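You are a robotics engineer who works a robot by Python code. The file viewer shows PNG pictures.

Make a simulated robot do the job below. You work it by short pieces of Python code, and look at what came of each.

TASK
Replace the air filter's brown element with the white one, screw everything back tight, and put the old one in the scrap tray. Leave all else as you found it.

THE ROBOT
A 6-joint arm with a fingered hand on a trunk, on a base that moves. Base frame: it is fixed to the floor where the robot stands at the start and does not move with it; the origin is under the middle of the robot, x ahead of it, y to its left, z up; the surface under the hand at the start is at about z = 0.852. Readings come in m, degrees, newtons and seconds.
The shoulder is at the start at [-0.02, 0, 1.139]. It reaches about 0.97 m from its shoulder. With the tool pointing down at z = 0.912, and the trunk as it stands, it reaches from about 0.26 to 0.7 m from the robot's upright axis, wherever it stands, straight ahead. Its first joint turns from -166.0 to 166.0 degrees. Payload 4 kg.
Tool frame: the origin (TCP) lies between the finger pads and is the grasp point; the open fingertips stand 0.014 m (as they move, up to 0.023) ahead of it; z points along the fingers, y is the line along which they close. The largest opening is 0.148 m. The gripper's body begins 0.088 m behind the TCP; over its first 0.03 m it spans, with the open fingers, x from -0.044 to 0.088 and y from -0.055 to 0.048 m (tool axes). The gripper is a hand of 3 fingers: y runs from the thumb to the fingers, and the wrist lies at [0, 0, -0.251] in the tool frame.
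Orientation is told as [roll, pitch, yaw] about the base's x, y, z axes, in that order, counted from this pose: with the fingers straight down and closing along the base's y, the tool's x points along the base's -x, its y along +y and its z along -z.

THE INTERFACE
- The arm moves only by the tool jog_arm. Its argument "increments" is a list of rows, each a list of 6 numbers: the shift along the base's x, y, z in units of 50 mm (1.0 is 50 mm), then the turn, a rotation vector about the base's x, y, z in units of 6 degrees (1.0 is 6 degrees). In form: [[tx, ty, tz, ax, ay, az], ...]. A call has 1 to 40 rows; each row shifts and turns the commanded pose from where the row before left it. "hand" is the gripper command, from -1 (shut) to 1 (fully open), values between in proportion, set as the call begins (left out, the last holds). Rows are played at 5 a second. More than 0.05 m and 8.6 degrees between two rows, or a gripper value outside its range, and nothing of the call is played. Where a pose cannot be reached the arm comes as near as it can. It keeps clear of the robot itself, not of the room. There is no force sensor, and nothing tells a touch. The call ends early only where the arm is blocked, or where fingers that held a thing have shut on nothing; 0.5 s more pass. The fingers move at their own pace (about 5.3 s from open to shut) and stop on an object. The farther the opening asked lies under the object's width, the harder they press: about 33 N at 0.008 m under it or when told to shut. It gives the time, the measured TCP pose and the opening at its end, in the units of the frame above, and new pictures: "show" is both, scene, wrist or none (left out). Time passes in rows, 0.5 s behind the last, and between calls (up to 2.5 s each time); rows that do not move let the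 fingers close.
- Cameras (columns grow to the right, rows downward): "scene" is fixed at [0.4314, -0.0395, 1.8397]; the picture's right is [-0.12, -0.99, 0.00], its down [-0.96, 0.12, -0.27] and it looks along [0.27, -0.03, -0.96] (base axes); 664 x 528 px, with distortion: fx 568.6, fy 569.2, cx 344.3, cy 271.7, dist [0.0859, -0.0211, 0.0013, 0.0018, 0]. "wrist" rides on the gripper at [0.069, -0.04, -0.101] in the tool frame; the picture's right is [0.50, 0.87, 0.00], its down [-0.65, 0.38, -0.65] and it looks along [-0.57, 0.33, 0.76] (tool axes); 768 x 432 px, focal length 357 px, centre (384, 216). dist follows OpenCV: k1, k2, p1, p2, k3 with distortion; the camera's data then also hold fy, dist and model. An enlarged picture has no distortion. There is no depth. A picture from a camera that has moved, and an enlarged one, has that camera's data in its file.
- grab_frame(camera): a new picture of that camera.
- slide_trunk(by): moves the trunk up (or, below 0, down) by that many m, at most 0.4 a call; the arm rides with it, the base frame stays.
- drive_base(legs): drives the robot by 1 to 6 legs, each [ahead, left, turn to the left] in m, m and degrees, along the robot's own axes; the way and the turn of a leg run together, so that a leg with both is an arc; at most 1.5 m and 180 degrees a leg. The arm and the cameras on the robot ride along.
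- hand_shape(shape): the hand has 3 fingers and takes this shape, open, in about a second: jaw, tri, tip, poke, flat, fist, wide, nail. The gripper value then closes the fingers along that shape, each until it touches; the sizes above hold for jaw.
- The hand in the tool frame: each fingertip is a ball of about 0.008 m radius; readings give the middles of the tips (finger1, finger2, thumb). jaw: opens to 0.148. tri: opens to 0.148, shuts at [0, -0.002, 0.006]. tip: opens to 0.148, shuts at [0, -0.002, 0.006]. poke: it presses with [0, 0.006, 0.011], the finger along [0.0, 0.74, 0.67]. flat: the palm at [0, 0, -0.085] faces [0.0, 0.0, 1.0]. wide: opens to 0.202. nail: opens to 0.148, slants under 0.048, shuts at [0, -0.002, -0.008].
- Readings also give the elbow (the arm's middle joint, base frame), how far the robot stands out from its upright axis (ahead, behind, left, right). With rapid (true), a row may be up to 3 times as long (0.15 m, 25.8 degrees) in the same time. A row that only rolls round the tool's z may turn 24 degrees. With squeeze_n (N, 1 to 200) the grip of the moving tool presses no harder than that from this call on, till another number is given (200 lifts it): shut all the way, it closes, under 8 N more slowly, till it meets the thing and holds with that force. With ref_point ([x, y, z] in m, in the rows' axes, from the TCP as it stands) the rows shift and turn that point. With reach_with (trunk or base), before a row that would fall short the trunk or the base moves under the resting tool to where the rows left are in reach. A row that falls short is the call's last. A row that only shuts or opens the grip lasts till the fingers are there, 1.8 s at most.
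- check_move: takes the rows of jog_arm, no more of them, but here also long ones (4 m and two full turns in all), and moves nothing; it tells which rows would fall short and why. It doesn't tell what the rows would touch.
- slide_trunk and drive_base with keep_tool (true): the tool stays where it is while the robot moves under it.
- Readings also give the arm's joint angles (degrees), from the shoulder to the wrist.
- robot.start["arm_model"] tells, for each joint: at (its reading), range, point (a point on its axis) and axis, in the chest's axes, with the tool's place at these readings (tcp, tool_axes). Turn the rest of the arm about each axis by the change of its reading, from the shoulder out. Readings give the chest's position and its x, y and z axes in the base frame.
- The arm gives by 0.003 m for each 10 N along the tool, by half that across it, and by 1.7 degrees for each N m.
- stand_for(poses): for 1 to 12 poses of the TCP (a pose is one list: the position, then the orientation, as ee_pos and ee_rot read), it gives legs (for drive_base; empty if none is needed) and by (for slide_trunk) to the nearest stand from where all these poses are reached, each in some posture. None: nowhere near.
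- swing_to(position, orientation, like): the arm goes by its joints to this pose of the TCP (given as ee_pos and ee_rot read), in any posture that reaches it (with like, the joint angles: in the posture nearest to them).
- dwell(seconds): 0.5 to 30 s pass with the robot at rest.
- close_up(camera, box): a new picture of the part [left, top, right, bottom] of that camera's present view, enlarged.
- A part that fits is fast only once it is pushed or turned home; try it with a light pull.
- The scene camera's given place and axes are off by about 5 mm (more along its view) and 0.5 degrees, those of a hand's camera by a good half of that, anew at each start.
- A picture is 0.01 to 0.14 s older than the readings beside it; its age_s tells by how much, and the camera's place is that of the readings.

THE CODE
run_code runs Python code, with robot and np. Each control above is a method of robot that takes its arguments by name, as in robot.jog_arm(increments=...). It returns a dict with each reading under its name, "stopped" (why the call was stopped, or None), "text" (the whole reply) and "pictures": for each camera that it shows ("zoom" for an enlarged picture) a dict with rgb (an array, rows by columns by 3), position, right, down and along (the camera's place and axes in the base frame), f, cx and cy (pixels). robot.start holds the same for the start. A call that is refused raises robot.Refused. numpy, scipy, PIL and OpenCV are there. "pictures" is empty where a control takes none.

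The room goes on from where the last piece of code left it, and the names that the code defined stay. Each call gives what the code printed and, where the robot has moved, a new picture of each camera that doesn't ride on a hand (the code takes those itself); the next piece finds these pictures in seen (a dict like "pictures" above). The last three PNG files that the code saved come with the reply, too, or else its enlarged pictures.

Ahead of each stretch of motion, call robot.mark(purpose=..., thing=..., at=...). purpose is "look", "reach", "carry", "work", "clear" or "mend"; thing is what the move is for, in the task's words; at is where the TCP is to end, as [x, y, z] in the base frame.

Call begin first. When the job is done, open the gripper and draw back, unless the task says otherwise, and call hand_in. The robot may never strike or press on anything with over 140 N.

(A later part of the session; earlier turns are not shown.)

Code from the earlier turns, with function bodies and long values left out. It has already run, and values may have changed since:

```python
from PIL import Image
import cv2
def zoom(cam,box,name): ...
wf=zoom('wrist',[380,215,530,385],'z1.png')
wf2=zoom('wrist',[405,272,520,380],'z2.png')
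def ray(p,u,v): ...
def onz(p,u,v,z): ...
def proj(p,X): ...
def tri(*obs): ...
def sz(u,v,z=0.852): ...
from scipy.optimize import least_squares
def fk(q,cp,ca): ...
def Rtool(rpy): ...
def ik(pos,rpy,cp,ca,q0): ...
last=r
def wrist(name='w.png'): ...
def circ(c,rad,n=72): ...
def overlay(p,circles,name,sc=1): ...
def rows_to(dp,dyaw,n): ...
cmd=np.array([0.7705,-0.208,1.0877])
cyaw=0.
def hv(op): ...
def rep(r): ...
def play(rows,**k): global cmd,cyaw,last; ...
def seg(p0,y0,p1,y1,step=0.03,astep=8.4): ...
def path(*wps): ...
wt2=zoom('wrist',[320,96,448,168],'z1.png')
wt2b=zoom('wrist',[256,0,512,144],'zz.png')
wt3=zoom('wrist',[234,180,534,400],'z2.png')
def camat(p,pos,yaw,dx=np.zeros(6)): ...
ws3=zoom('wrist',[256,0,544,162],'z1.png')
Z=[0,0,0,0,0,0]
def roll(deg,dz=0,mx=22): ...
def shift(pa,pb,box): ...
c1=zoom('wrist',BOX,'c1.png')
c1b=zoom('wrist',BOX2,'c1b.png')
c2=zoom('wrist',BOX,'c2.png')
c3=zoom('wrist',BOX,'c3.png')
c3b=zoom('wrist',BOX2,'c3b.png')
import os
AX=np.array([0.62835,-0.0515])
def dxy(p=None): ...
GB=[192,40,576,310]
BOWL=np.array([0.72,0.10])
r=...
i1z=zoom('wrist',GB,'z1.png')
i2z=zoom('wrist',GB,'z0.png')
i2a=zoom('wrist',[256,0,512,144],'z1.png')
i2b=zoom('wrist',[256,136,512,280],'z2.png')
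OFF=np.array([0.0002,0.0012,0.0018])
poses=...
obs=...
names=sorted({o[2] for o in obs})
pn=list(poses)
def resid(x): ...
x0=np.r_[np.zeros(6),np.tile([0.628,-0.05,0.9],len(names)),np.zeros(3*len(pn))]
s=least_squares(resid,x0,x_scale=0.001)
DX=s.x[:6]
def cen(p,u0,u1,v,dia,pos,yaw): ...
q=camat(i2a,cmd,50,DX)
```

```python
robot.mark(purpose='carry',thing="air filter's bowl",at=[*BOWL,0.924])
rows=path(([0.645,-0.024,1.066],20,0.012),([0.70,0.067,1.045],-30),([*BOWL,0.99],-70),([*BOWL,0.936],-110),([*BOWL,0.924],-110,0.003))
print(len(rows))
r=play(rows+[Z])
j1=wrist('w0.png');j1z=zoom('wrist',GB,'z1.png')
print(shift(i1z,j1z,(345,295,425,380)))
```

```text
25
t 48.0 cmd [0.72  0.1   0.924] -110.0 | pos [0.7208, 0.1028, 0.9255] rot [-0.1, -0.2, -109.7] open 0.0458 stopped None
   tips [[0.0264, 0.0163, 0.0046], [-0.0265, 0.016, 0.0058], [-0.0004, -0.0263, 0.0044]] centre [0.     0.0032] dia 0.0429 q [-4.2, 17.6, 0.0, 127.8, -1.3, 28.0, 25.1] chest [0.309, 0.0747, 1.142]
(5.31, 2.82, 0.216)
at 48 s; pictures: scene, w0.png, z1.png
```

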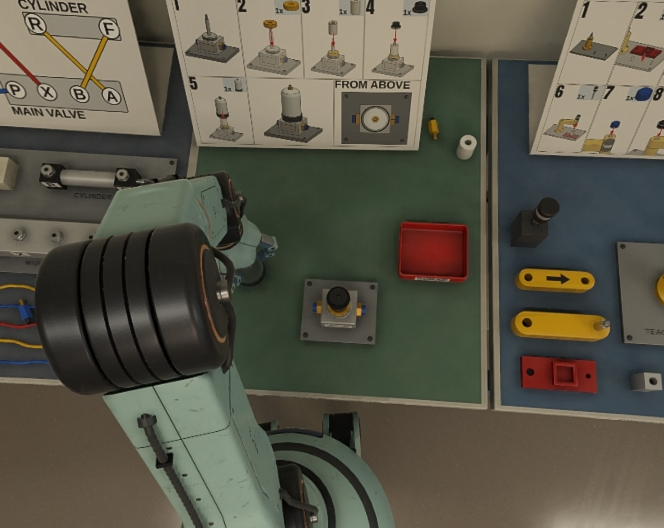

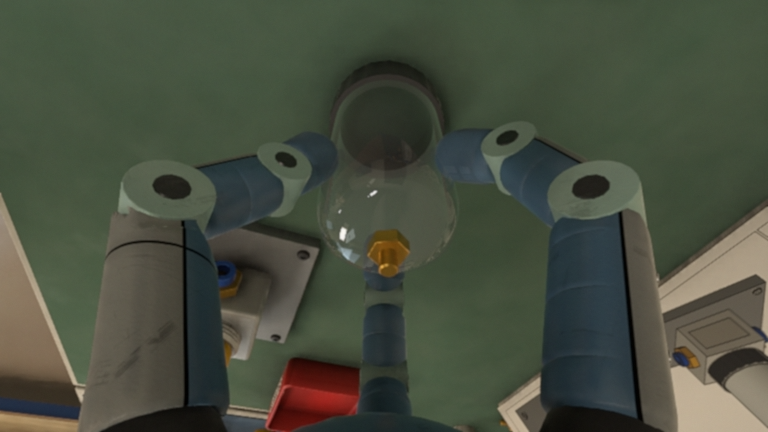

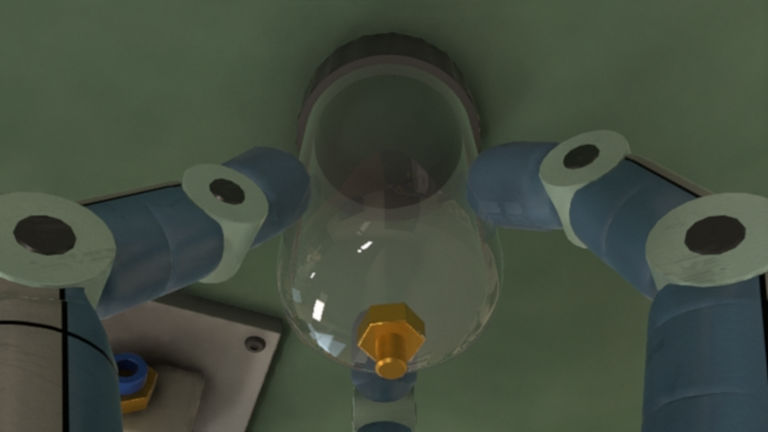

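```python
r=play([[0,0,-0.04,0,0,0],Z,Z])
j2z=zoom('wrist',GB,'z1.png')
print(shift(j1z,j2z,(345,295,425,380)),shift(j1z,j2z,(200,300,290,400)))
```

```text
t 48.7 cmd [0.72  0.1   0.922] -110.0 | pos [0.7206, 0.1029, 0.9252] rot [0.0, -0.2, -109.7] open 0.0454 stopped None
   tips [[0.0264, 0.0163, 0.0046], [-0.0265, 0.016, 0.0058], [-0.0004, -0.0263, 0.0044]] centre [0.     0.0032] dia 0.0429 q [-4.3, 17.6, 0.0, 127.9, -1.5, 27.8, 25.3] chest [0.3082, 0.0743, 1.1423]
(-0.11, -0.2, 0.967) (0.14, 0.75, 0.996)
at 49 s; pictures: scene, z1.png
```

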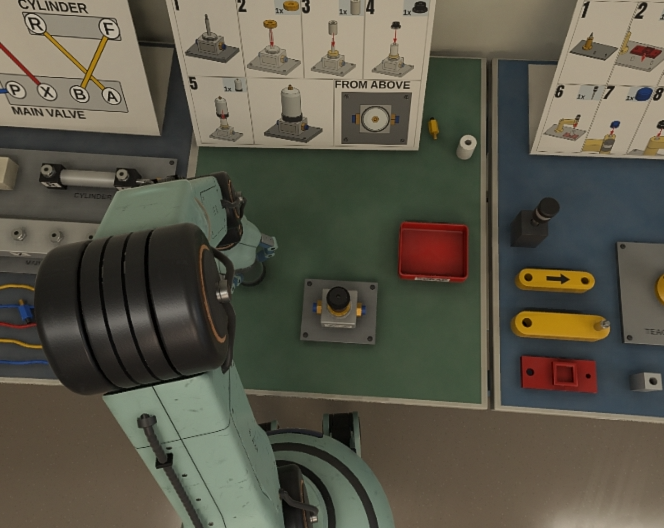

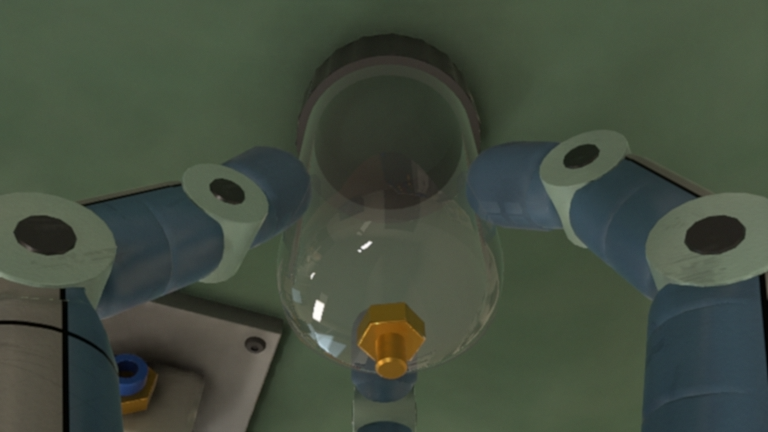

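```python
robot.mark(purpose='clear',thing="air filter's bowl",at=[*BOWL,0.985])
r=play([[0,0,0.03,0,0,0]]+[Z]*3,hand=hv(0.068))
k0=zoom('wrist',[256,136,512,280],'z0.png');k0b=zoom('wrist',[256,30,512,174],'z0.png');k0c=cmd.copy()
rows=path(([*BOWL,0.955],-110,0.016),([*BOWL,0.985],-126))
r=play(rows)
robot.mark(purpose='reach',thing='black nut on the element',at=[*AX,0.976])
r=play(path(([0.70,0.067,1.01],-160),([*AX,1.008],-250),([*AX,0.985],-286)),hand=hv(0.048))
k1=wrist('w0.png');k1z=zoom('wrist',[256,80,512,224],'z1.png')
```

```text
t 50.0 cmd [0.72   0.1    0.9235] -110.0 | pos [0.7206, 0.1008, 0.9252] rot [0.0, -0.1, -109.7] open 0.0686 stopped None
   tips [[0.0372, 0.0205, 0.0067], [-0.0359, 0.0208, 0.0057], [-0.0002, -0.0423, 0.0055]] centre [ 0.0006 -0.0002] dia 0.0682 q [-4.1, 17.6, 0.0, 127.9, -1.3, 27.8, 25.0] chest [0.3084, 0.0742, 1.1423]
t 51.1 cmd [0.72  0.1   0.985] -126.0 | pos [0.7189, 0.1013, 0.9879] rot [0.4, 0.1, -126.2] open 0.0676 stopped None
   tips [[0.0363, 0.0201, 0.0059], [-0.0359, 0.0208, 0.0057], [-0.0002, -0.0423, 0.0055]] centre [-0.     -0.0005] dia 0.0675 q [-4.3, 9.3, 0.0, 126.2, -1.0, 37.5, 41.2] chest [0.3081, 0.0742, 1.1423]
t 55.6 cmd [ 0.6283 -0.0515  0.985 ] -286.0 | pos [0.6292, -0.0502, 0.9869] rot [0.0, -0.1, 74.0] open 0.048 stopped None
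   tips [[0.0276, 0.0161, 0.0049], [-0.0265, 0.0152, 0.0063], [-0.0002, -0.0324, 0.0057]] centre [ 0.0008 -0.0008] dia 0.0473 q [24.4, 2.3, 0.0, 137.7, 5.2, 33.9, 167.4] chest [0.3085, 0.0741, 1.1423]
at 56 s; pictures: scene, z0.png, w0.png, z1.png
```

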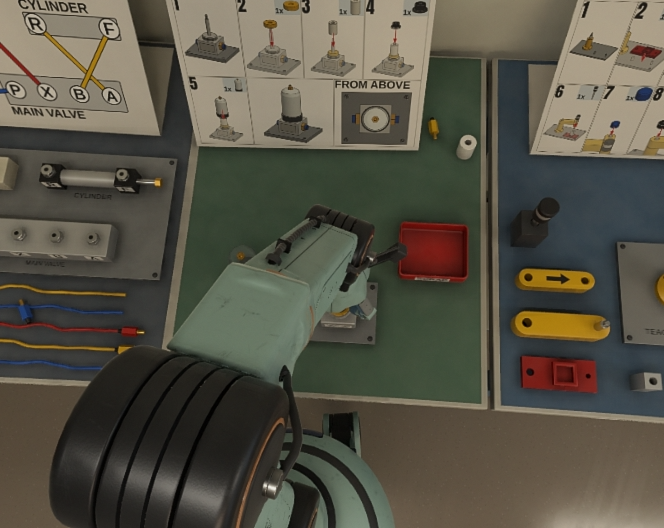

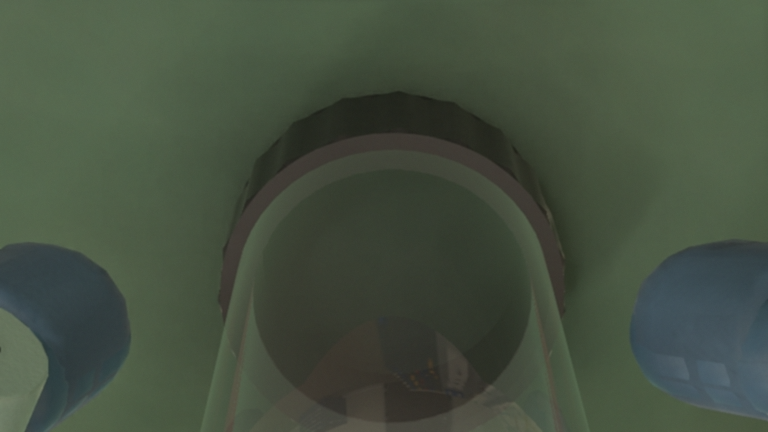

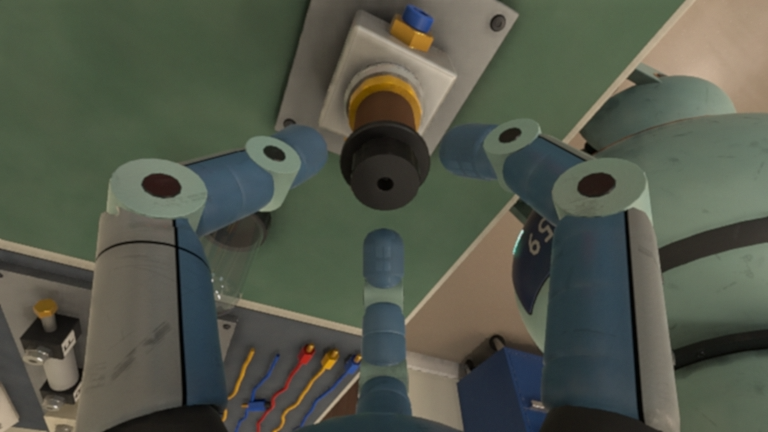

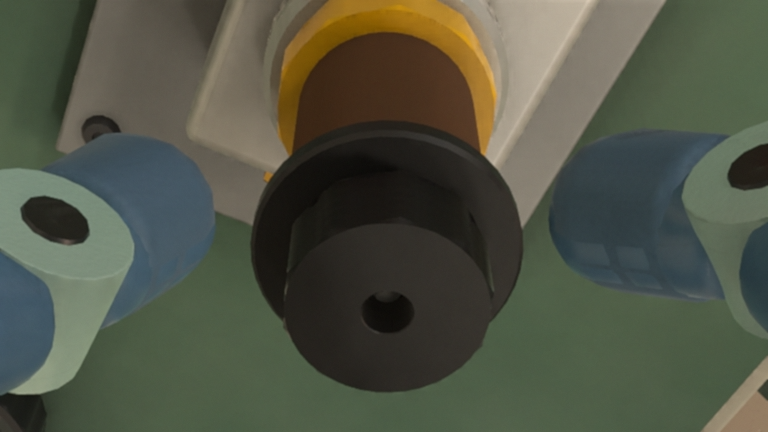

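```python
def bright(p,g=0.55):
    q=dict(p);q['rgb']=(255*(p['rgb']/255.)**g).astype(np.uint8);return q
def ov(p,circles,name,sc=2,tips=None,pos=None,yaw=None,g=0.6,dx=None):
    pos=cmd if pos is None else pos;yaw=cyaw if yaw is None else yaw
    q=camat(bright(p,g),pos,yaw,DX if dx is None else dx)
    im=np.ascontiguousarray(cv2.resize(q['rgb'],None,fx=sc,fy=sc,interpolation=cv2.INTER_CUBIC))
    for c,rad in circles:
        for w in proj(q,circ(c,rad))*sc: cv2.circle(im,(int(round(w[0])),int(round(w[1]))),1,(0,255,255),-1)
    if tips is not None:
        for t_ in tips:
            c=np.array(pos)+Rtool([0,0,yaw])@np.array(t_);d=c-q['position'];d/=np.linalg.norm(d);e1=np.cross(d,[0,0,1]);e1/=np.linalg.norm(e1);e2=np.cross(d,e1)
            for a_ in np.linspace(0,6.28,40):
                w=proj(q,c+0.008*(e1*np.cos(a_)+e2*np.sin(a_)))[0]*sc;cv2.circle(im,(int(w[0]),int(w[1])),1,(255,0,0),-1)
    Image.fromarray(im).save(name)
k1y=zoom('wrist',[213,70,555,262],'zz.png');os.remove('zz.png')
A2=[0.6282,-0.0517]
ov(k1y,[((*A2,0.9721),0.0135),((*A2,0.960),0.0135),((*A2,0.960),0.019),((*A2,0.957),0.019),((*A2,0.913),0.015)],'o.png',tips=last['fingertips'])
```

```text
at 56 s; pictures: o.png
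```

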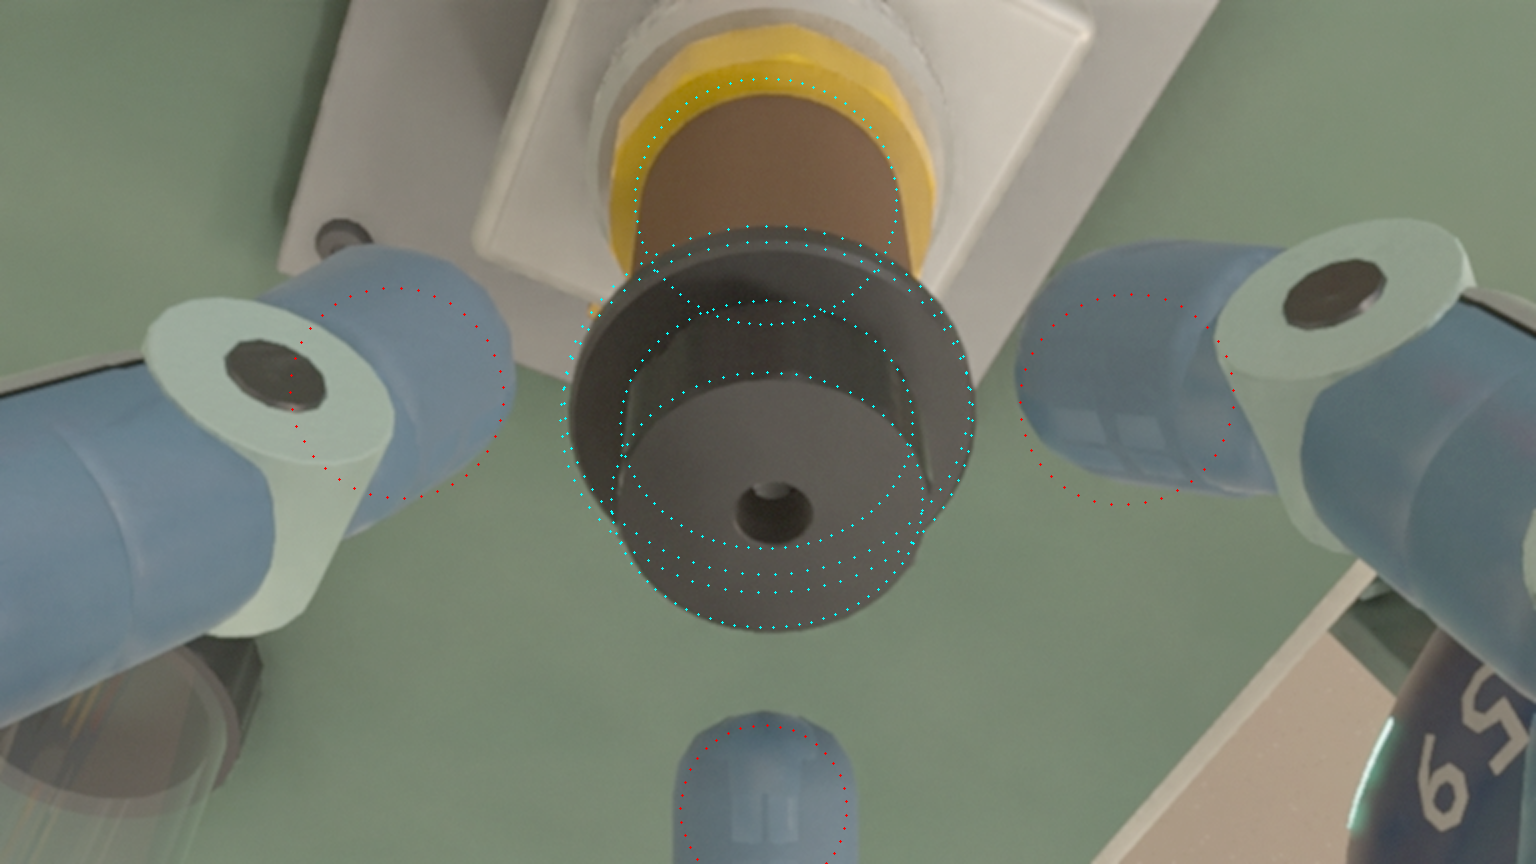

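```python
AX=np.array([0.6281,-0.0515])
r=play(path(([*AX,0.976],-286,0.005)))
r=play([Z],hand=hv(0.018))
NB=[256,100,512,244]
n0=zoom('wrist',NB,'z1.png');Image.fromarray(bright(n0)['rgb']).save('z1.png')
```

```text
t 56.4 cmd [ 0.6281 -0.0515  0.976 ] -286.0 | pos [0.6287, -0.0505, 0.978] rot [0.0, -0.1, 74.1] open 0.048 stopped None
   tips [[0.0276, 0.0161, 0.0049], [-0.0265, 0.0152, 0.0063], [-0.0002, -0.0324, 0.0057]] centre [ 0.0008 -0.0008] dia 0.0473 q [24.3, 3.6, 0.0, 138.2, 5.4, 32.1, 167.0] chest [0.3083, 0.0742, 1.1423]
t 57.7 cmd [ 0.6281 -0.0515  0.976 ] -286.0 | pos [0.6286, -0.0504, 0.9784] rot [0.3, -0.2, 74.2] open 0.0239 stopped None
   tips [[0.0183, 0.0107, 0.0058], [-0.0167, 0.009, 0.0065], [-0.0001, -0.0179, 0.0044]] centre [0.0012 0.0015] dia 0.0228 q [24.3, 3.7, 0.0, 138.0, 5.5, 32.5, 167.0] chest [0.3084, 0.0742, 1.1423]
at 58 s; pictures: scene, z1.png
```

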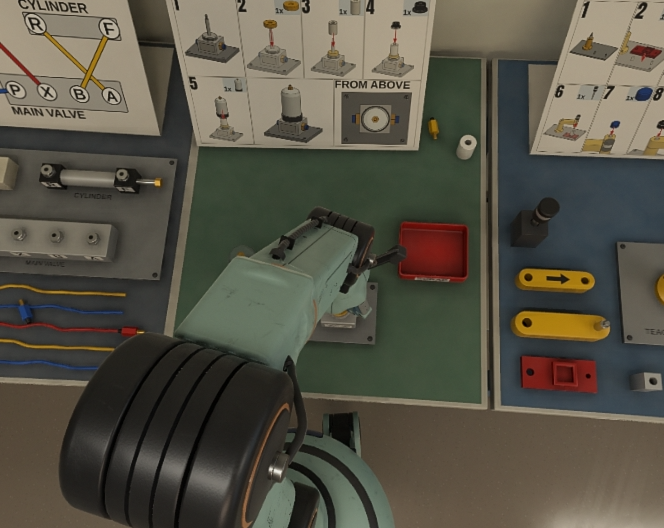

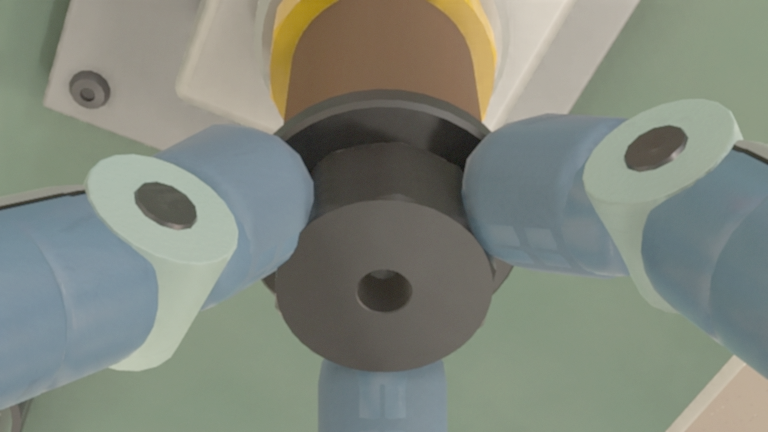

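```python
robot.mark(purpose='work',thing='black nut (unscrew)',at=[*AX,0.979])
rows=[[0,0,0,0,0,a_/6] for a_ in (4,8)]+roll(324,0.003)
r=play(rows)
def nz(name='z1.png',box=None):
    p=zoom('wrist',NB if box is None else box,name);Image.fromarray(bright(p)['rgb']).save(name);return p
n1=nz()
```

```text
t 61.7 cmd [ 0.6281 -0.0515  0.979 ] 50.0 | pos [0.6301, -0.0507, 0.9788] rot [0.3, -0.4, 50.0] open 0.0239 stopped None
   tips [[0.0163, 0.0099, 0.0056], [-0.0167, 0.009, 0.0065], [-0.0002, -0.018, 0.0049]] centre [0.     0.0007] dia 0.0214 q [24.4, 3.5, 0.0, 138.1, 5.9, 32.6, -169.3] chest [0.3084, 0.0744, 1.1411]
at 62 s; pictures: scene, z1.png
```

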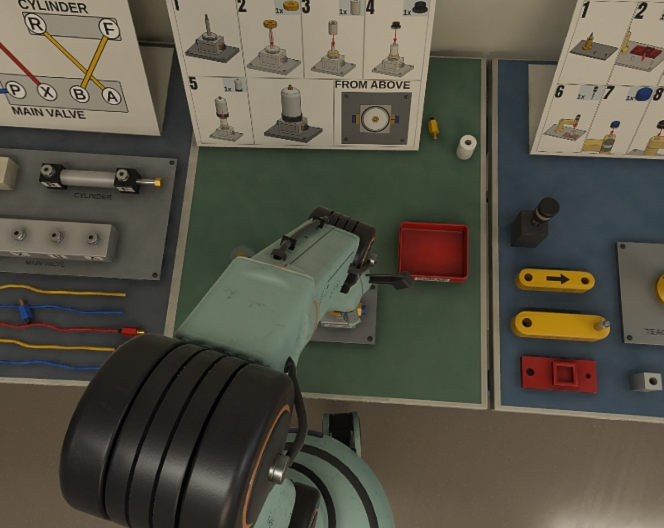

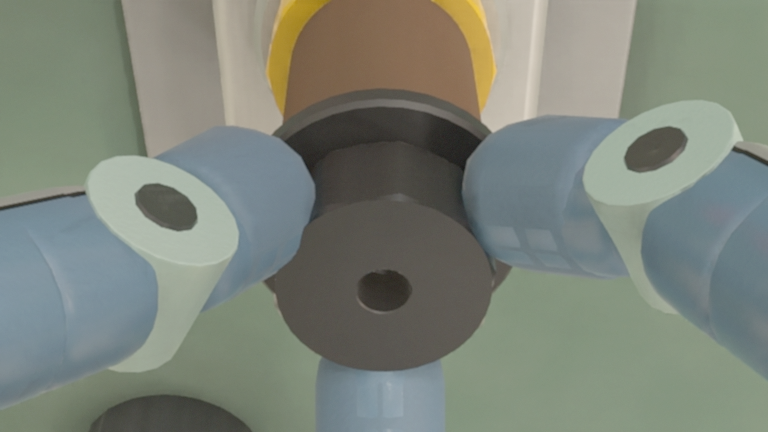

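```python
def unscrew_stroke(zg,rise,op_open=0.040,op_grip=0.018):
    play([[0,0,(zg-cmd[2])/.05,0,0,0]]+[Z]*2,hand=hv(op_open))
    ra=play(roll(-286-cyaw))
    pa=nz('z0.png')
    rb=play([Z],hand=hv(op_grip))
    pb=nz('z1.png')
    rc=play(roll(336,rise))
    pc=nz('z2.png')
    print('free z',ra['ee_pos'][2],'gripped',rb['ee_pos'][2],'end',rc['ee_pos'][2],'lag',round(ra['ee_pos'][2]+rise-rc['ee_pos'][2],4))
    return pa,pb,pc
s2=unscrew_stroke(0.977,0.003)
```

```text
t 62.7 cmd [ 0.6281 -0.0515  0.977 ] 50.0 | pos [0.6302, -0.0507, 0.9788] rot [0.0, 0.1, 50.1] open 0.0407 stopped None
   tips [[0.0247, 0.0145, 0.0058], [-0.0236, 0.0139, 0.0065], [-0.0003, -0.0294, 0.0052]] centre [ 0.0007 -0.0009] dia 0.041 q [24.1, 3.4, 0.0, 138.1, 5.0, 32.4, -168.4] chest [0.3085, 0.0749, 1.1411]
t 66.5 cmd [ 0.6281 -0.0515  0.977 ] -286.0 | pos [0.6302, -0.051, 0.9784] rot [0.2, -0.1, 73.9] open 0.04 stopped None
   tips [[0.0247, 0.0145, 0.0058], [-0.0236, 0.0139, 0.0065], [0.0004, -0.0284, 0.005]] centre [ 0.0007 -0.0003] dia 0.0403 q [24.3, 3.5, 0.0, 138.1, 5.3, 32.4, 167.4] chest [0.3084, 0.0749, 1.1411]
t 67.6 cmd [ 0.6281 -0.0515  0.977 ] -286.0 | pos [0.6274, -0.0519, 0.9781] rot [0.4, 0.5, 74.1] open 0.0301 stopped None
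   tips [[0.0166, 0.0103, 0.0036], [-0.0165, 0.0104, 0.0043], [0.0005, -0.0175, 0.0043]] centre [0.     0.0013] dia 0.0217 q [24.0, 3.7, 0.0, 138.0, 4.4, 32.5, 168.3] chest [0.3086, 0.0748, 1.1411]
t 71.5 cmd [ 0.6281 -0.0515  0.98  ] 50.0 | pos [0.6282, -0.051, 0.9792] rot [-0.2, 0.0, 50.4] open 0.0301 stopped None
   tips [[0.0148, 0.0087, 0.0028], [-0.0163, 0.0089, 0.0034], [0.0005, -0.0175, 0.0043]] centre [-0.0008  0.0002] dia 0.0195 q [24.3, 3.2, 0.0, 138.4, 5.2, 32.1, -169.0] chest [0.3086, 0.0743, 1.1411]
free z 0.9784 gripped 0.9781 end 0.9792 lag 0.0022
at 71 s; pictures: scene, z0.png, z1.png, z2.png
```

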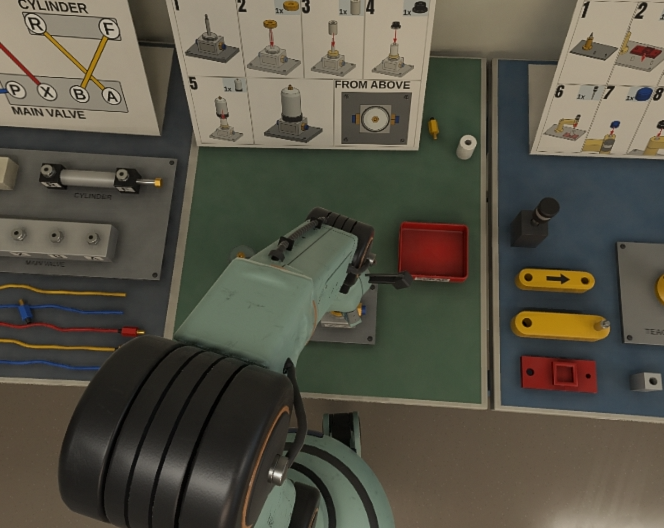

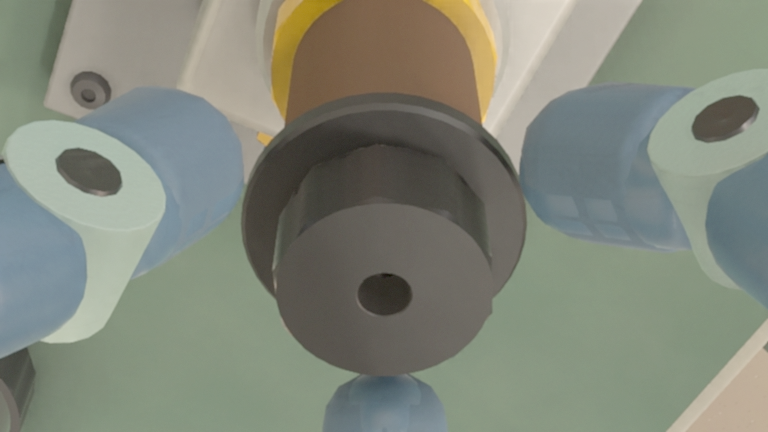

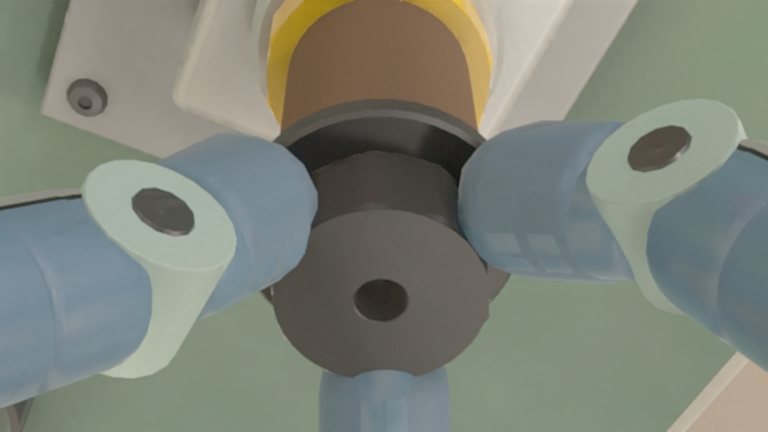

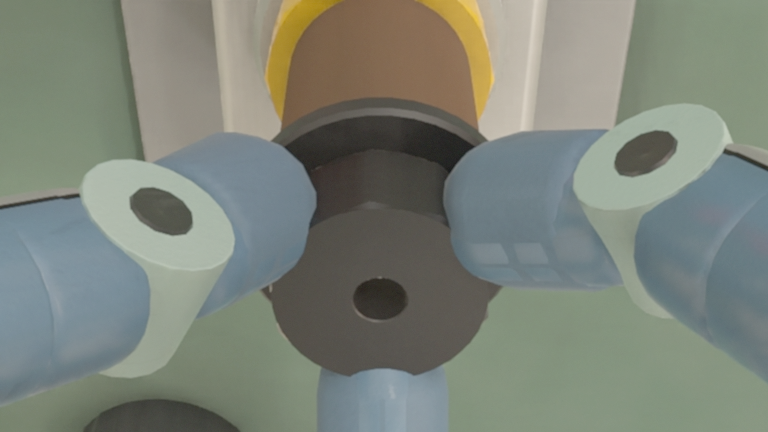

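```python
s3=unscrew_stroke(0.9792,0.003)
```

```text
t 72.8 cmd [ 0.6281 -0.0515  0.9792] 50.0 | pos [0.629, -0.0501, 0.9817] rot [-0.3, -0.1, 50.2] open 0.0378 stopped None
   tips [[0.0195, 0.0105, 0.003], [-0.021, 0.0125, 0.0044], [0.0003, -0.0234, 0.0045]] centre [-0.0013 -0.0001] dia 0.0307 q [24.2, 3.0, 0.0, 138.2, 5.2, 32.4, -168.6] chest [0.3085, 0.0749, 1.1411]
t 76.6 cmd [ 0.6281 -0.0515  0.9792] -286.0 | pos [0.6274, -0.05, 0.9808] rot [0.1, -0.1, 73.9] open 0.0393 stopped None
   tips [[0.0237, 0.0145, 0.006], [-0.0239, 0.013, 0.006], [0.0, -0.0272, 0.0061]] centre [0.0003 0.0002] dia 0.0388 q [24.3, 3.2, 0.0, 138.1, 5.3, 32.7, 167.4] chest [0.3084, 0.0749, 1.1411]
t 77.9 cmd [ 0.6281 -0.0515  0.9792] -286.0 | pos [0.6275, -0.0499, 0.9806] rot [0.3, -0.1, 74.1] open 0.0236 stopped None
   tips [[0.0179, 0.0098, 0.0058], [-0.0166, 0.0104, 0.006], [0.0007, -0.0182, 0.0055]] centre [0.0005 0.0012] dia 0.0228 q [24.2, 3.3, 0.0, 138.0, 5.2, 32.9, 167.3] chest [0.3086, 0.0749, 1.1411]
t 81.9 cmd [ 0.6281 -0.0515  0.9822] 50.0 | pos [0.6299, -0.0511, 0.9802] rot [0.2, -0.3, 50.1] open 0.0231 stopped None
   tips [[0.0179, 0.0098, 0.0058], [-0.0166, 0.0104, 0.006], [-0.0005, -0.0173, 0.0047]] centre [0.0005 0.0018] dia 0.0223 q [24.5, 3.1, 0.0, 137.9, 5.8, 33.0, -169.4] chest [0.3086, 0.0746, 1.1411]
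free z 0.9808 gripped 0.9806 end 0.9802 lag 0.0036
at 82 s; pictures: scene, z0.png, z1.png, z2.png
```

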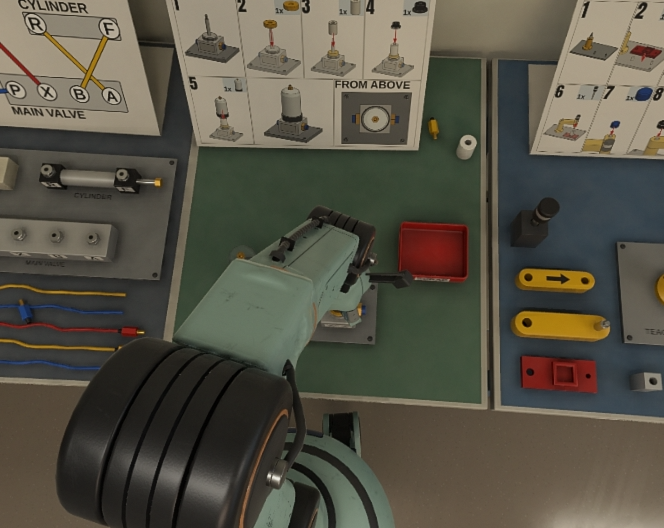

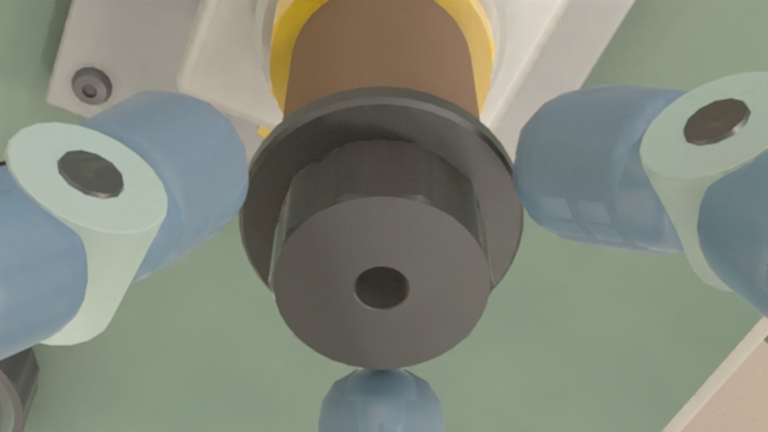

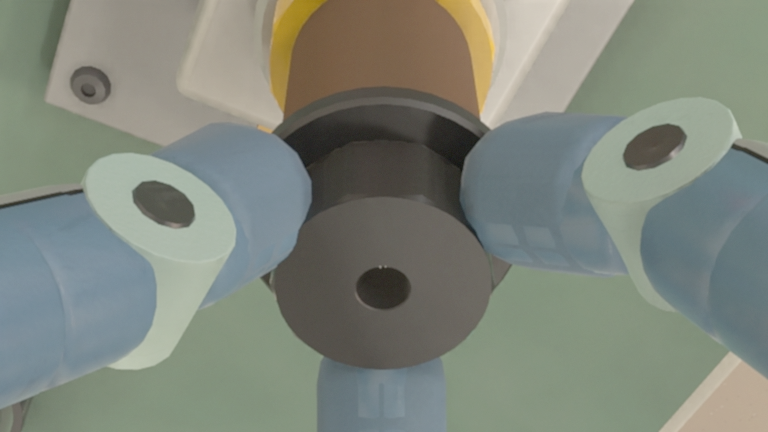

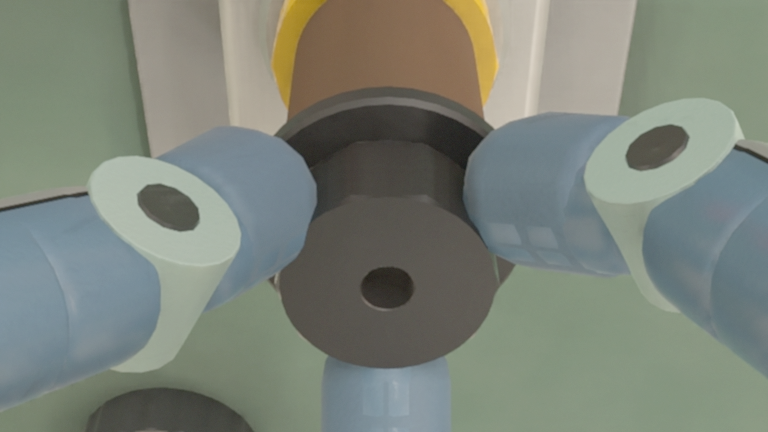

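```python
s4=unscrew_stroke(0.9803,0.003)
```

```text
t 83.0 cmd [ 0.6281 -0.0515  0.9803] 50.0 | pos [0.6292, -0.0504, 0.9818] rot [0.0, -0.4, 50.2] open 0.0416 stopped None
   tips [[0.0249, 0.0135, 0.0056], [-0.0253, 0.0138, 0.0063], [-0.0002, -0.0279, 0.0058]] centre [-0.0003  0.0005] dia 0.0407 q [24.4, 2.9, 0.0, 138.1, 5.6, 32.8, -169.0] chest [0.3085, 0.0749, 1.1411]
t 86.9 cmd [ 0.6281 -0.0515  0.9803] -286.0 | pos [0.6285, -0.0497, 0.9815] rot [-0.2, -0.2, 74.2] open 0.041 stopped None
   tips [[0.0249, 0.0135, 0.0056], [-0.0239, 0.0141, 0.0057], [-0.0002, -0.0279, 0.0058]] centre [0.0003 0.0001] dia 0.04 q [24.3, 2.8, 0.0, 138.2, 5.4, 32.8, 167.1] chest [0.3085, 0.0749, 1.1411]
t 88.7 cmd [ 0.6281 -0.0515  0.9803] -286.0 | pos [0.6282, -0.0502, 0.981] rot [-0.2, -0.2, 74.2] open 0.0282 stopped None
   tips [[0.0158, 0.0097, 0.0043], [-0.0155, 0.0097, 0.0043], [0.0, -0.018, 0.0037]] centre [0.0002 0.0003] dia 0.0205 q [24.3, 2.9, 0.0, 138.2, 5.4, 32.6, 167.1] chest [0.3088, 0.0748, 1.1411]
t 92.5 cmd [ 0.6281 -0.0515  0.9833] 50.0 | pos [0.6293, -0.0495, 0.9814] rot [0.1, 0.1, 50.1] open 0.028 stopped None
   tips [[0.0158, 0.0099, 0.0047], [-0.0151, 0.0086, 0.0038], [0.0, -0.018, 0.0037]] centre [0.0007 0.    ] dia 0.02 q [24.2, 2.8, 0.0, 137.9, 5.0, 33.3, -168.3] chest [0.3088, 0.0748, 1.1411]
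free z 0.9815 gripped 0.981 end 0.9814 lag 0.0031
at 92 s; pictures: scene, z0.png, z1.png, z2.png
```

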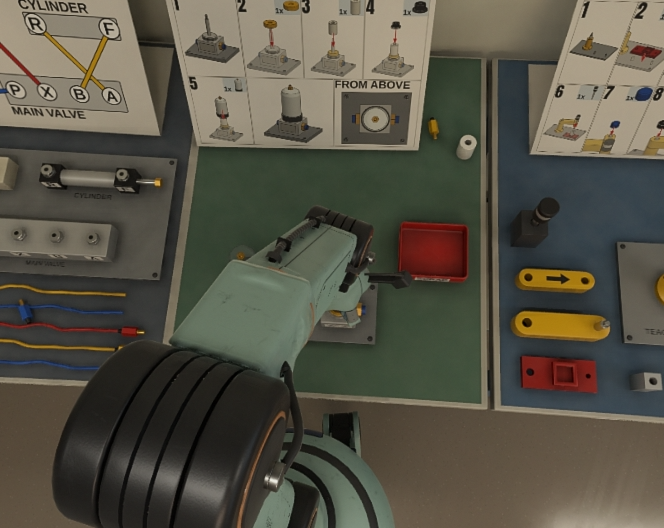

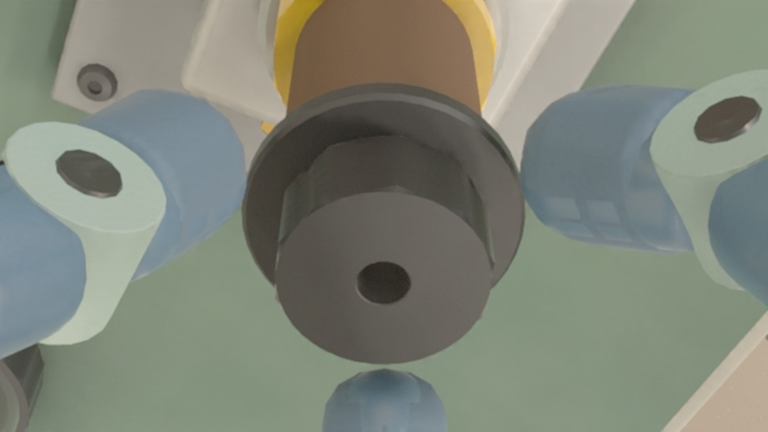

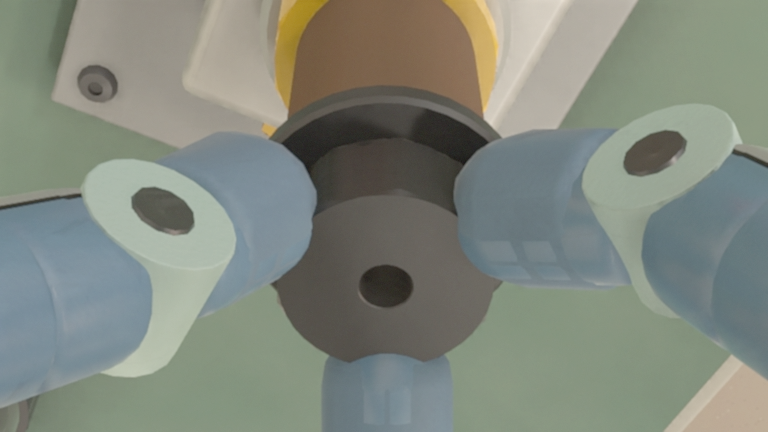

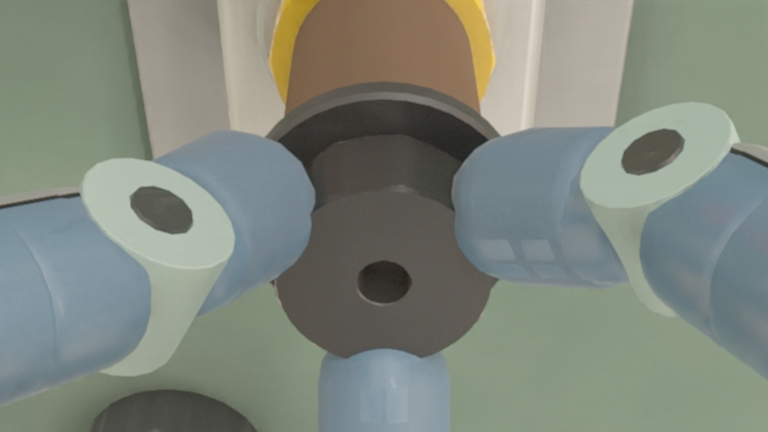

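```python
WB=[170,0,597,240]
def unscrew_stroke(zg,rise,op_open=0.040,op_grip=0.018):
    play([[0,0,(zg-cmd[2])/.05,0,0,0]]+[Z]*2,hand=hv(op_open))
    ra=play(roll(-286-cyaw))
    pa=nz('z0.png',WB);pa['cmd']=cmd.copy();pa['yaw']=cyaw
    rb=play([Z],hand=hv(op_grip))
    pb=nz('z1.png')
    rc=play(roll(336,rise))
    pc=nz('z2.png')
    print('free z',ra['ee_pos'][2],'gripped',rb['ee_pos'][2],'end',rc['ee_pos'][2],'lag',round(ra['ee_pos'][2]+rise-rc['ee_pos'][2],4))
    return pa,pb,pc
s5=unscrew_stroke(0.980,0.003)
```

```text
t 93.6 cmd [ 0.6281 -0.0515  0.98  ] 50.0 | pos [0.6279, -0.0492, 0.9835] rot [0.0, 0.1, 49.9] open 0.0386 stopped None
   tips [[0.0232, 0.0123, 0.0055], [-0.023, 0.013, 0.0056], [-0.0002, -0.0261, 0.0064]] centre [-0.0001  0.0002] dia 0.0365 q [24.2, 2.8, 0.0, 138.1, 5.0, 33.2, -168.2] chest [0.3085, 0.0749, 1.1411]
t 97.5 cmd [ 0.6281 -0.0515  0.98  ] -286.0 | pos [0.6284, -0.0492, 0.9827] rot [0.0, -0.1, 74.1] open 0.04 stopped None
   tips [[0.0223, 0.0136, 0.0048], [-0.0232, 0.0143, 0.0061], [0.0005, -0.0281, 0.0057]] centre [-0.0007 -0.0009] dia 0.0384 q [24.5, 2.8, 0.0, 138.1, 5.5, 33.0, 167.1] chest [0.3085, 0.0749, 1.1411]
t 98.8 cmd [ 0.6281 -0.0515  0.98  ] -286.0 | pos [0.6278, -0.0506, 0.9814] rot [0.0, -0.2, 74.2] open 0.0273 stopped None
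   tips [[0.0168, 0.0097, 0.0038], [-0.0149, 0.0098, 0.0041], [0.0, -0.0184, 0.0043]] centre [0.0009 0.0001] dia 0.0211 q [24.4, 3.0, 0.0, 138.1, 5.5, 32.9, 167.0] chest [0.3085, 0.0746, 1.142]
t 102.8 cmd [ 0.6281 -0.0515  0.983 ] 50.0 | pos [0.6299, -0.0505, 0.9852] rot [-0.1, 0.0, 50.1] open 0.0273 stopped None
   tips [[0.0166, 0.0093, 0.0044], [-0.0149, 0.0098, 0.0041], [0.0, -0.0184, 0.0043]] centre [0.0007 0.    ] dia 0.0208 q [24.4, 2.3, 0.0, 137.9, 5.2, 33.6, -168.6] chest [0.3083, 0.0745, 1.142]
free z 0.9827 gripped 0.9814 end 0.9852 lag 0.0005
at 103 s; pictures: scene, z0.png, z1.png, z2.png
```

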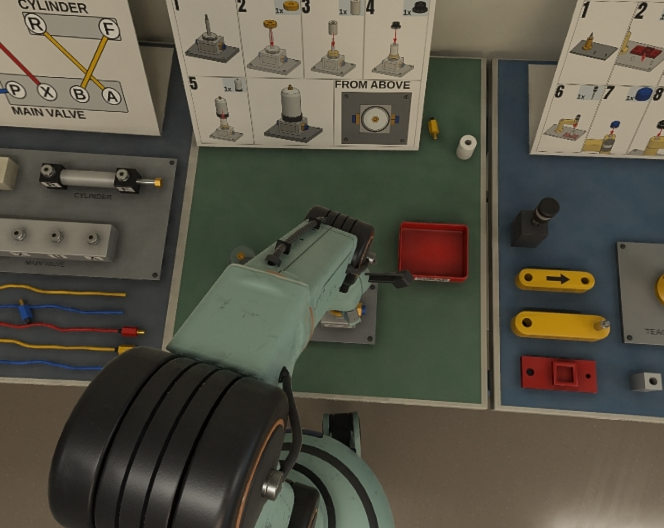

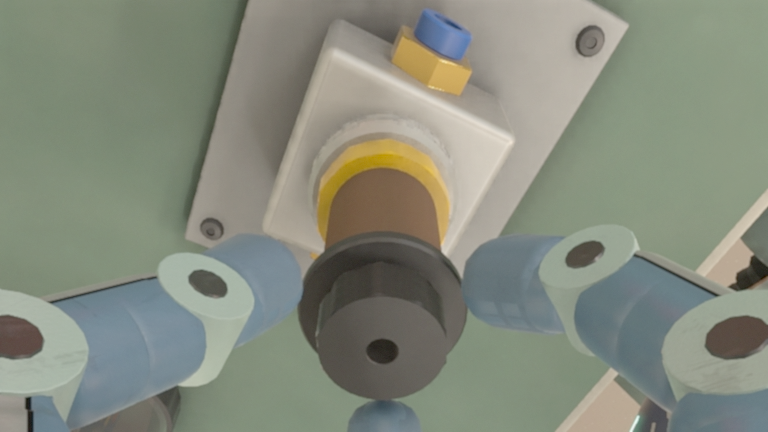

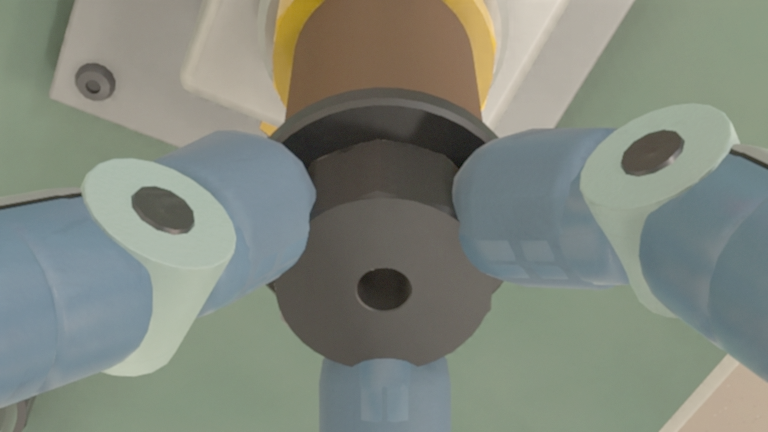

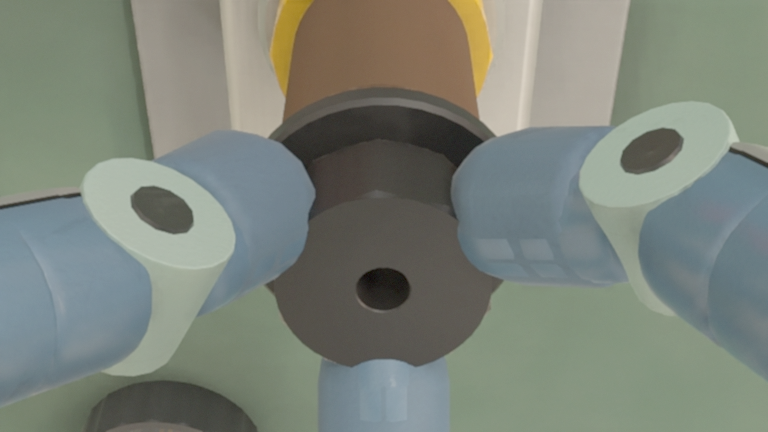

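```python
NUT=np.array([0.79,-0.06])
robot.mark(purpose='carry',thing='black nut',at=[*NUT,0.866])
r=play(path(([*AX,0.991],50,0.002),([*AX,0.999],50,0.004)))
n6=nz('z0.png');n6w=nz('z1.png',WB)
```

```text
t 105.3 cmd [ 0.6281 -0.0515  0.999 ] 50.0 | pos [0.6286, -0.0498, 1.0003] rot [0.1, -0.2, 49.8] open 0.0273 stopped None
   tips [[0.0166, 0.0093, 0.0044], [-0.0149, 0.0098, 0.0041], [0.0, -0.0184, 0.0043]] centre [0.0007 0.    ] dia 0.0208 q [24.5, 0.2, 0.0, 137.1, 4.8, 36.5, -168.2] chest [0.3083, 0.0745, 1.142]
at 105 s; pictures: scene, z0.png, z1.png
```

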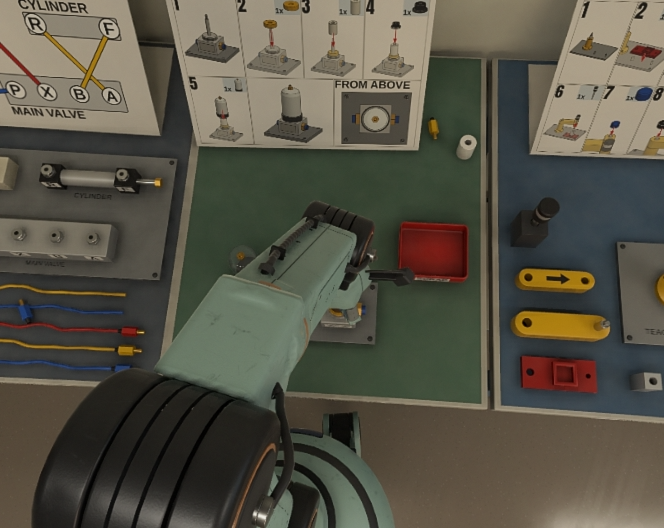

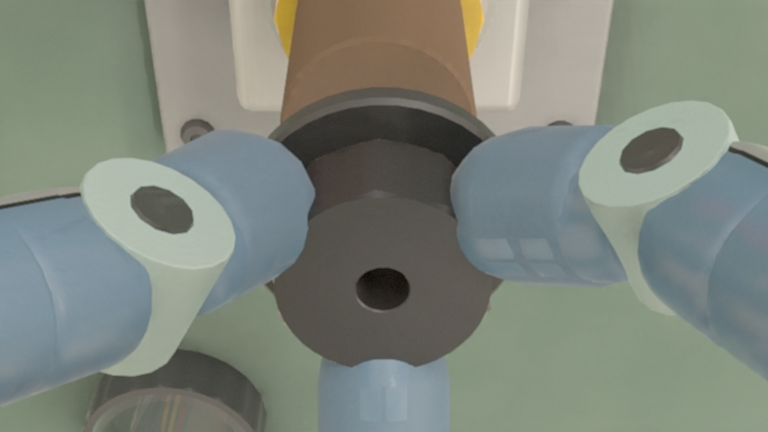

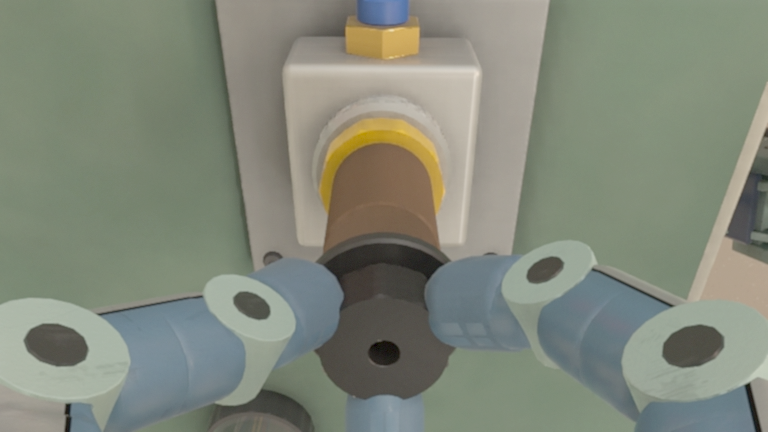

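```python
NUT=np.array([0.78,-0.06])
robot.mark(purpose='carry',thing='black nut',at=[*NUT,0.866])
r=play(path(([0.65,-0.0527,1.002],50,0.012),([0.72,-0.0566,0.985],50),([0.765,-0.059,0.94],50),([*NUT,0.895],50),([*NUT,0.875],50,0.01),([*NUT,0.866],50,0.003))+[Z,Z])
n7=nz('z0.png');n7w=nz('z1.png',[0,0,768,432])
print(shift(n6,n7,(330,80,440,330)))
```

```text
t 109.2 cmd [ 0.78  -0.06   0.866] 50.0 | pos [0.7806, -0.0584, 0.8687] rot [0.0, -0.2, 49.8] open 0.0275 stopped None
   tips [[0.0166, 0.0093, 0.0044], [-0.0165, 0.0092, 0.0034], [-0.0001, -0.0194, 0.0037]] centre [ 0.0001 -0.0003] dia 0.0222 q [16.8, 32.4, 0.0, 112.9, 4.3, 28.2, -160.4] chest [0.3081, 0.0751, 1.1425]
(-2.48, 1.23, 0.931)
at 109 s; pictures: scene, z0.png, z1.png
```

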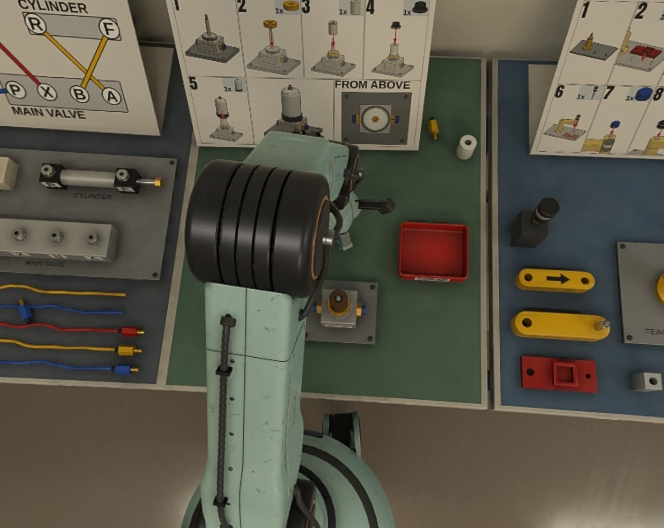

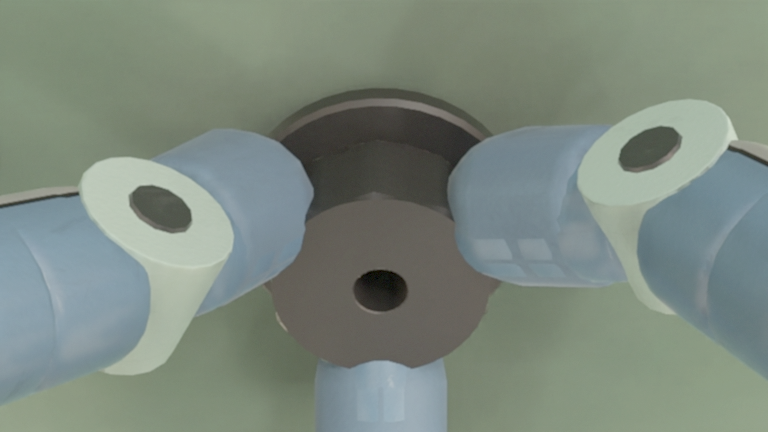

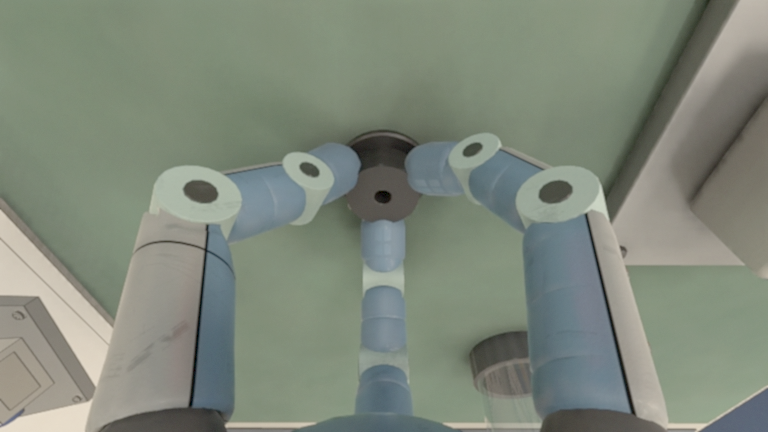

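```python
robot.mark(purpose='clear',thing='black nut',at=[*NUT,0.895])
r=play([Z],hand=hv(0.048))
n8=nz('z0.png');n8['cmd']=cmd.copy()
robot.mark(purpose='reach',thing='brown element',at=[*AX,0.95])
r=play(path(([*NUT,0.895],50,0.015),([0.765,-0.059,0.945],34),([0.72,-0.0566,0.99],10),([0.65,-0.0527,1.0],-14),([*AX,0.992],-22),([*AX,0.972],-30,0.02),([*AX,0.95],-30,0.011)))
e0=nz('z1.png',[170,30,597,270]);e0['cmd']=cmd.copy()
ov(e0,[((*AX,0.957),0.015),((*AX,0.917),0.015),((*AX,0.9686),0.003)],'o.png')
```

```text
t 110.3 cmd [ 0.78  -0.06   0.866] 50.0 | pos [0.7799, -0.0576, 0.8667] rot [0.1, -0.2, 49.8] open 0.0486 stopped None
   tips [[0.0281, 0.0161, 0.0054], [-0.0278, 0.0162, 0.0058], [-0.0007, -0.032, 0.0063]] centre [0.0001 0.0002] dia 0.0484 q [16.8, 32.6, 0.0, 112.8, 4.3, 28.0, -160.4] chest [0.3084, 0.075, 1.1424]
t 113.8 cmd [ 0.6281 -0.0515  0.95  ] -30.0 | pos [0.6277, -0.0511, 0.9502] rot [0.1, 0.0, -29.9] open 0.0484 stopped None
   tips [[0.0281, 0.0161, 0.0054], [-0.0278, 0.0162, 0.0058], [-0.0007, -0.032, 0.0063]] centre [0.0001 0.0002] dia 0.0484 q [24.0, 7.5, 0.0, 139.5, 6.2, 26.8, -89.6] chest [0.3082, 0.0754, 1.141]
at 114 s; pictures: scene, z0.png, z1.png, o.png
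```

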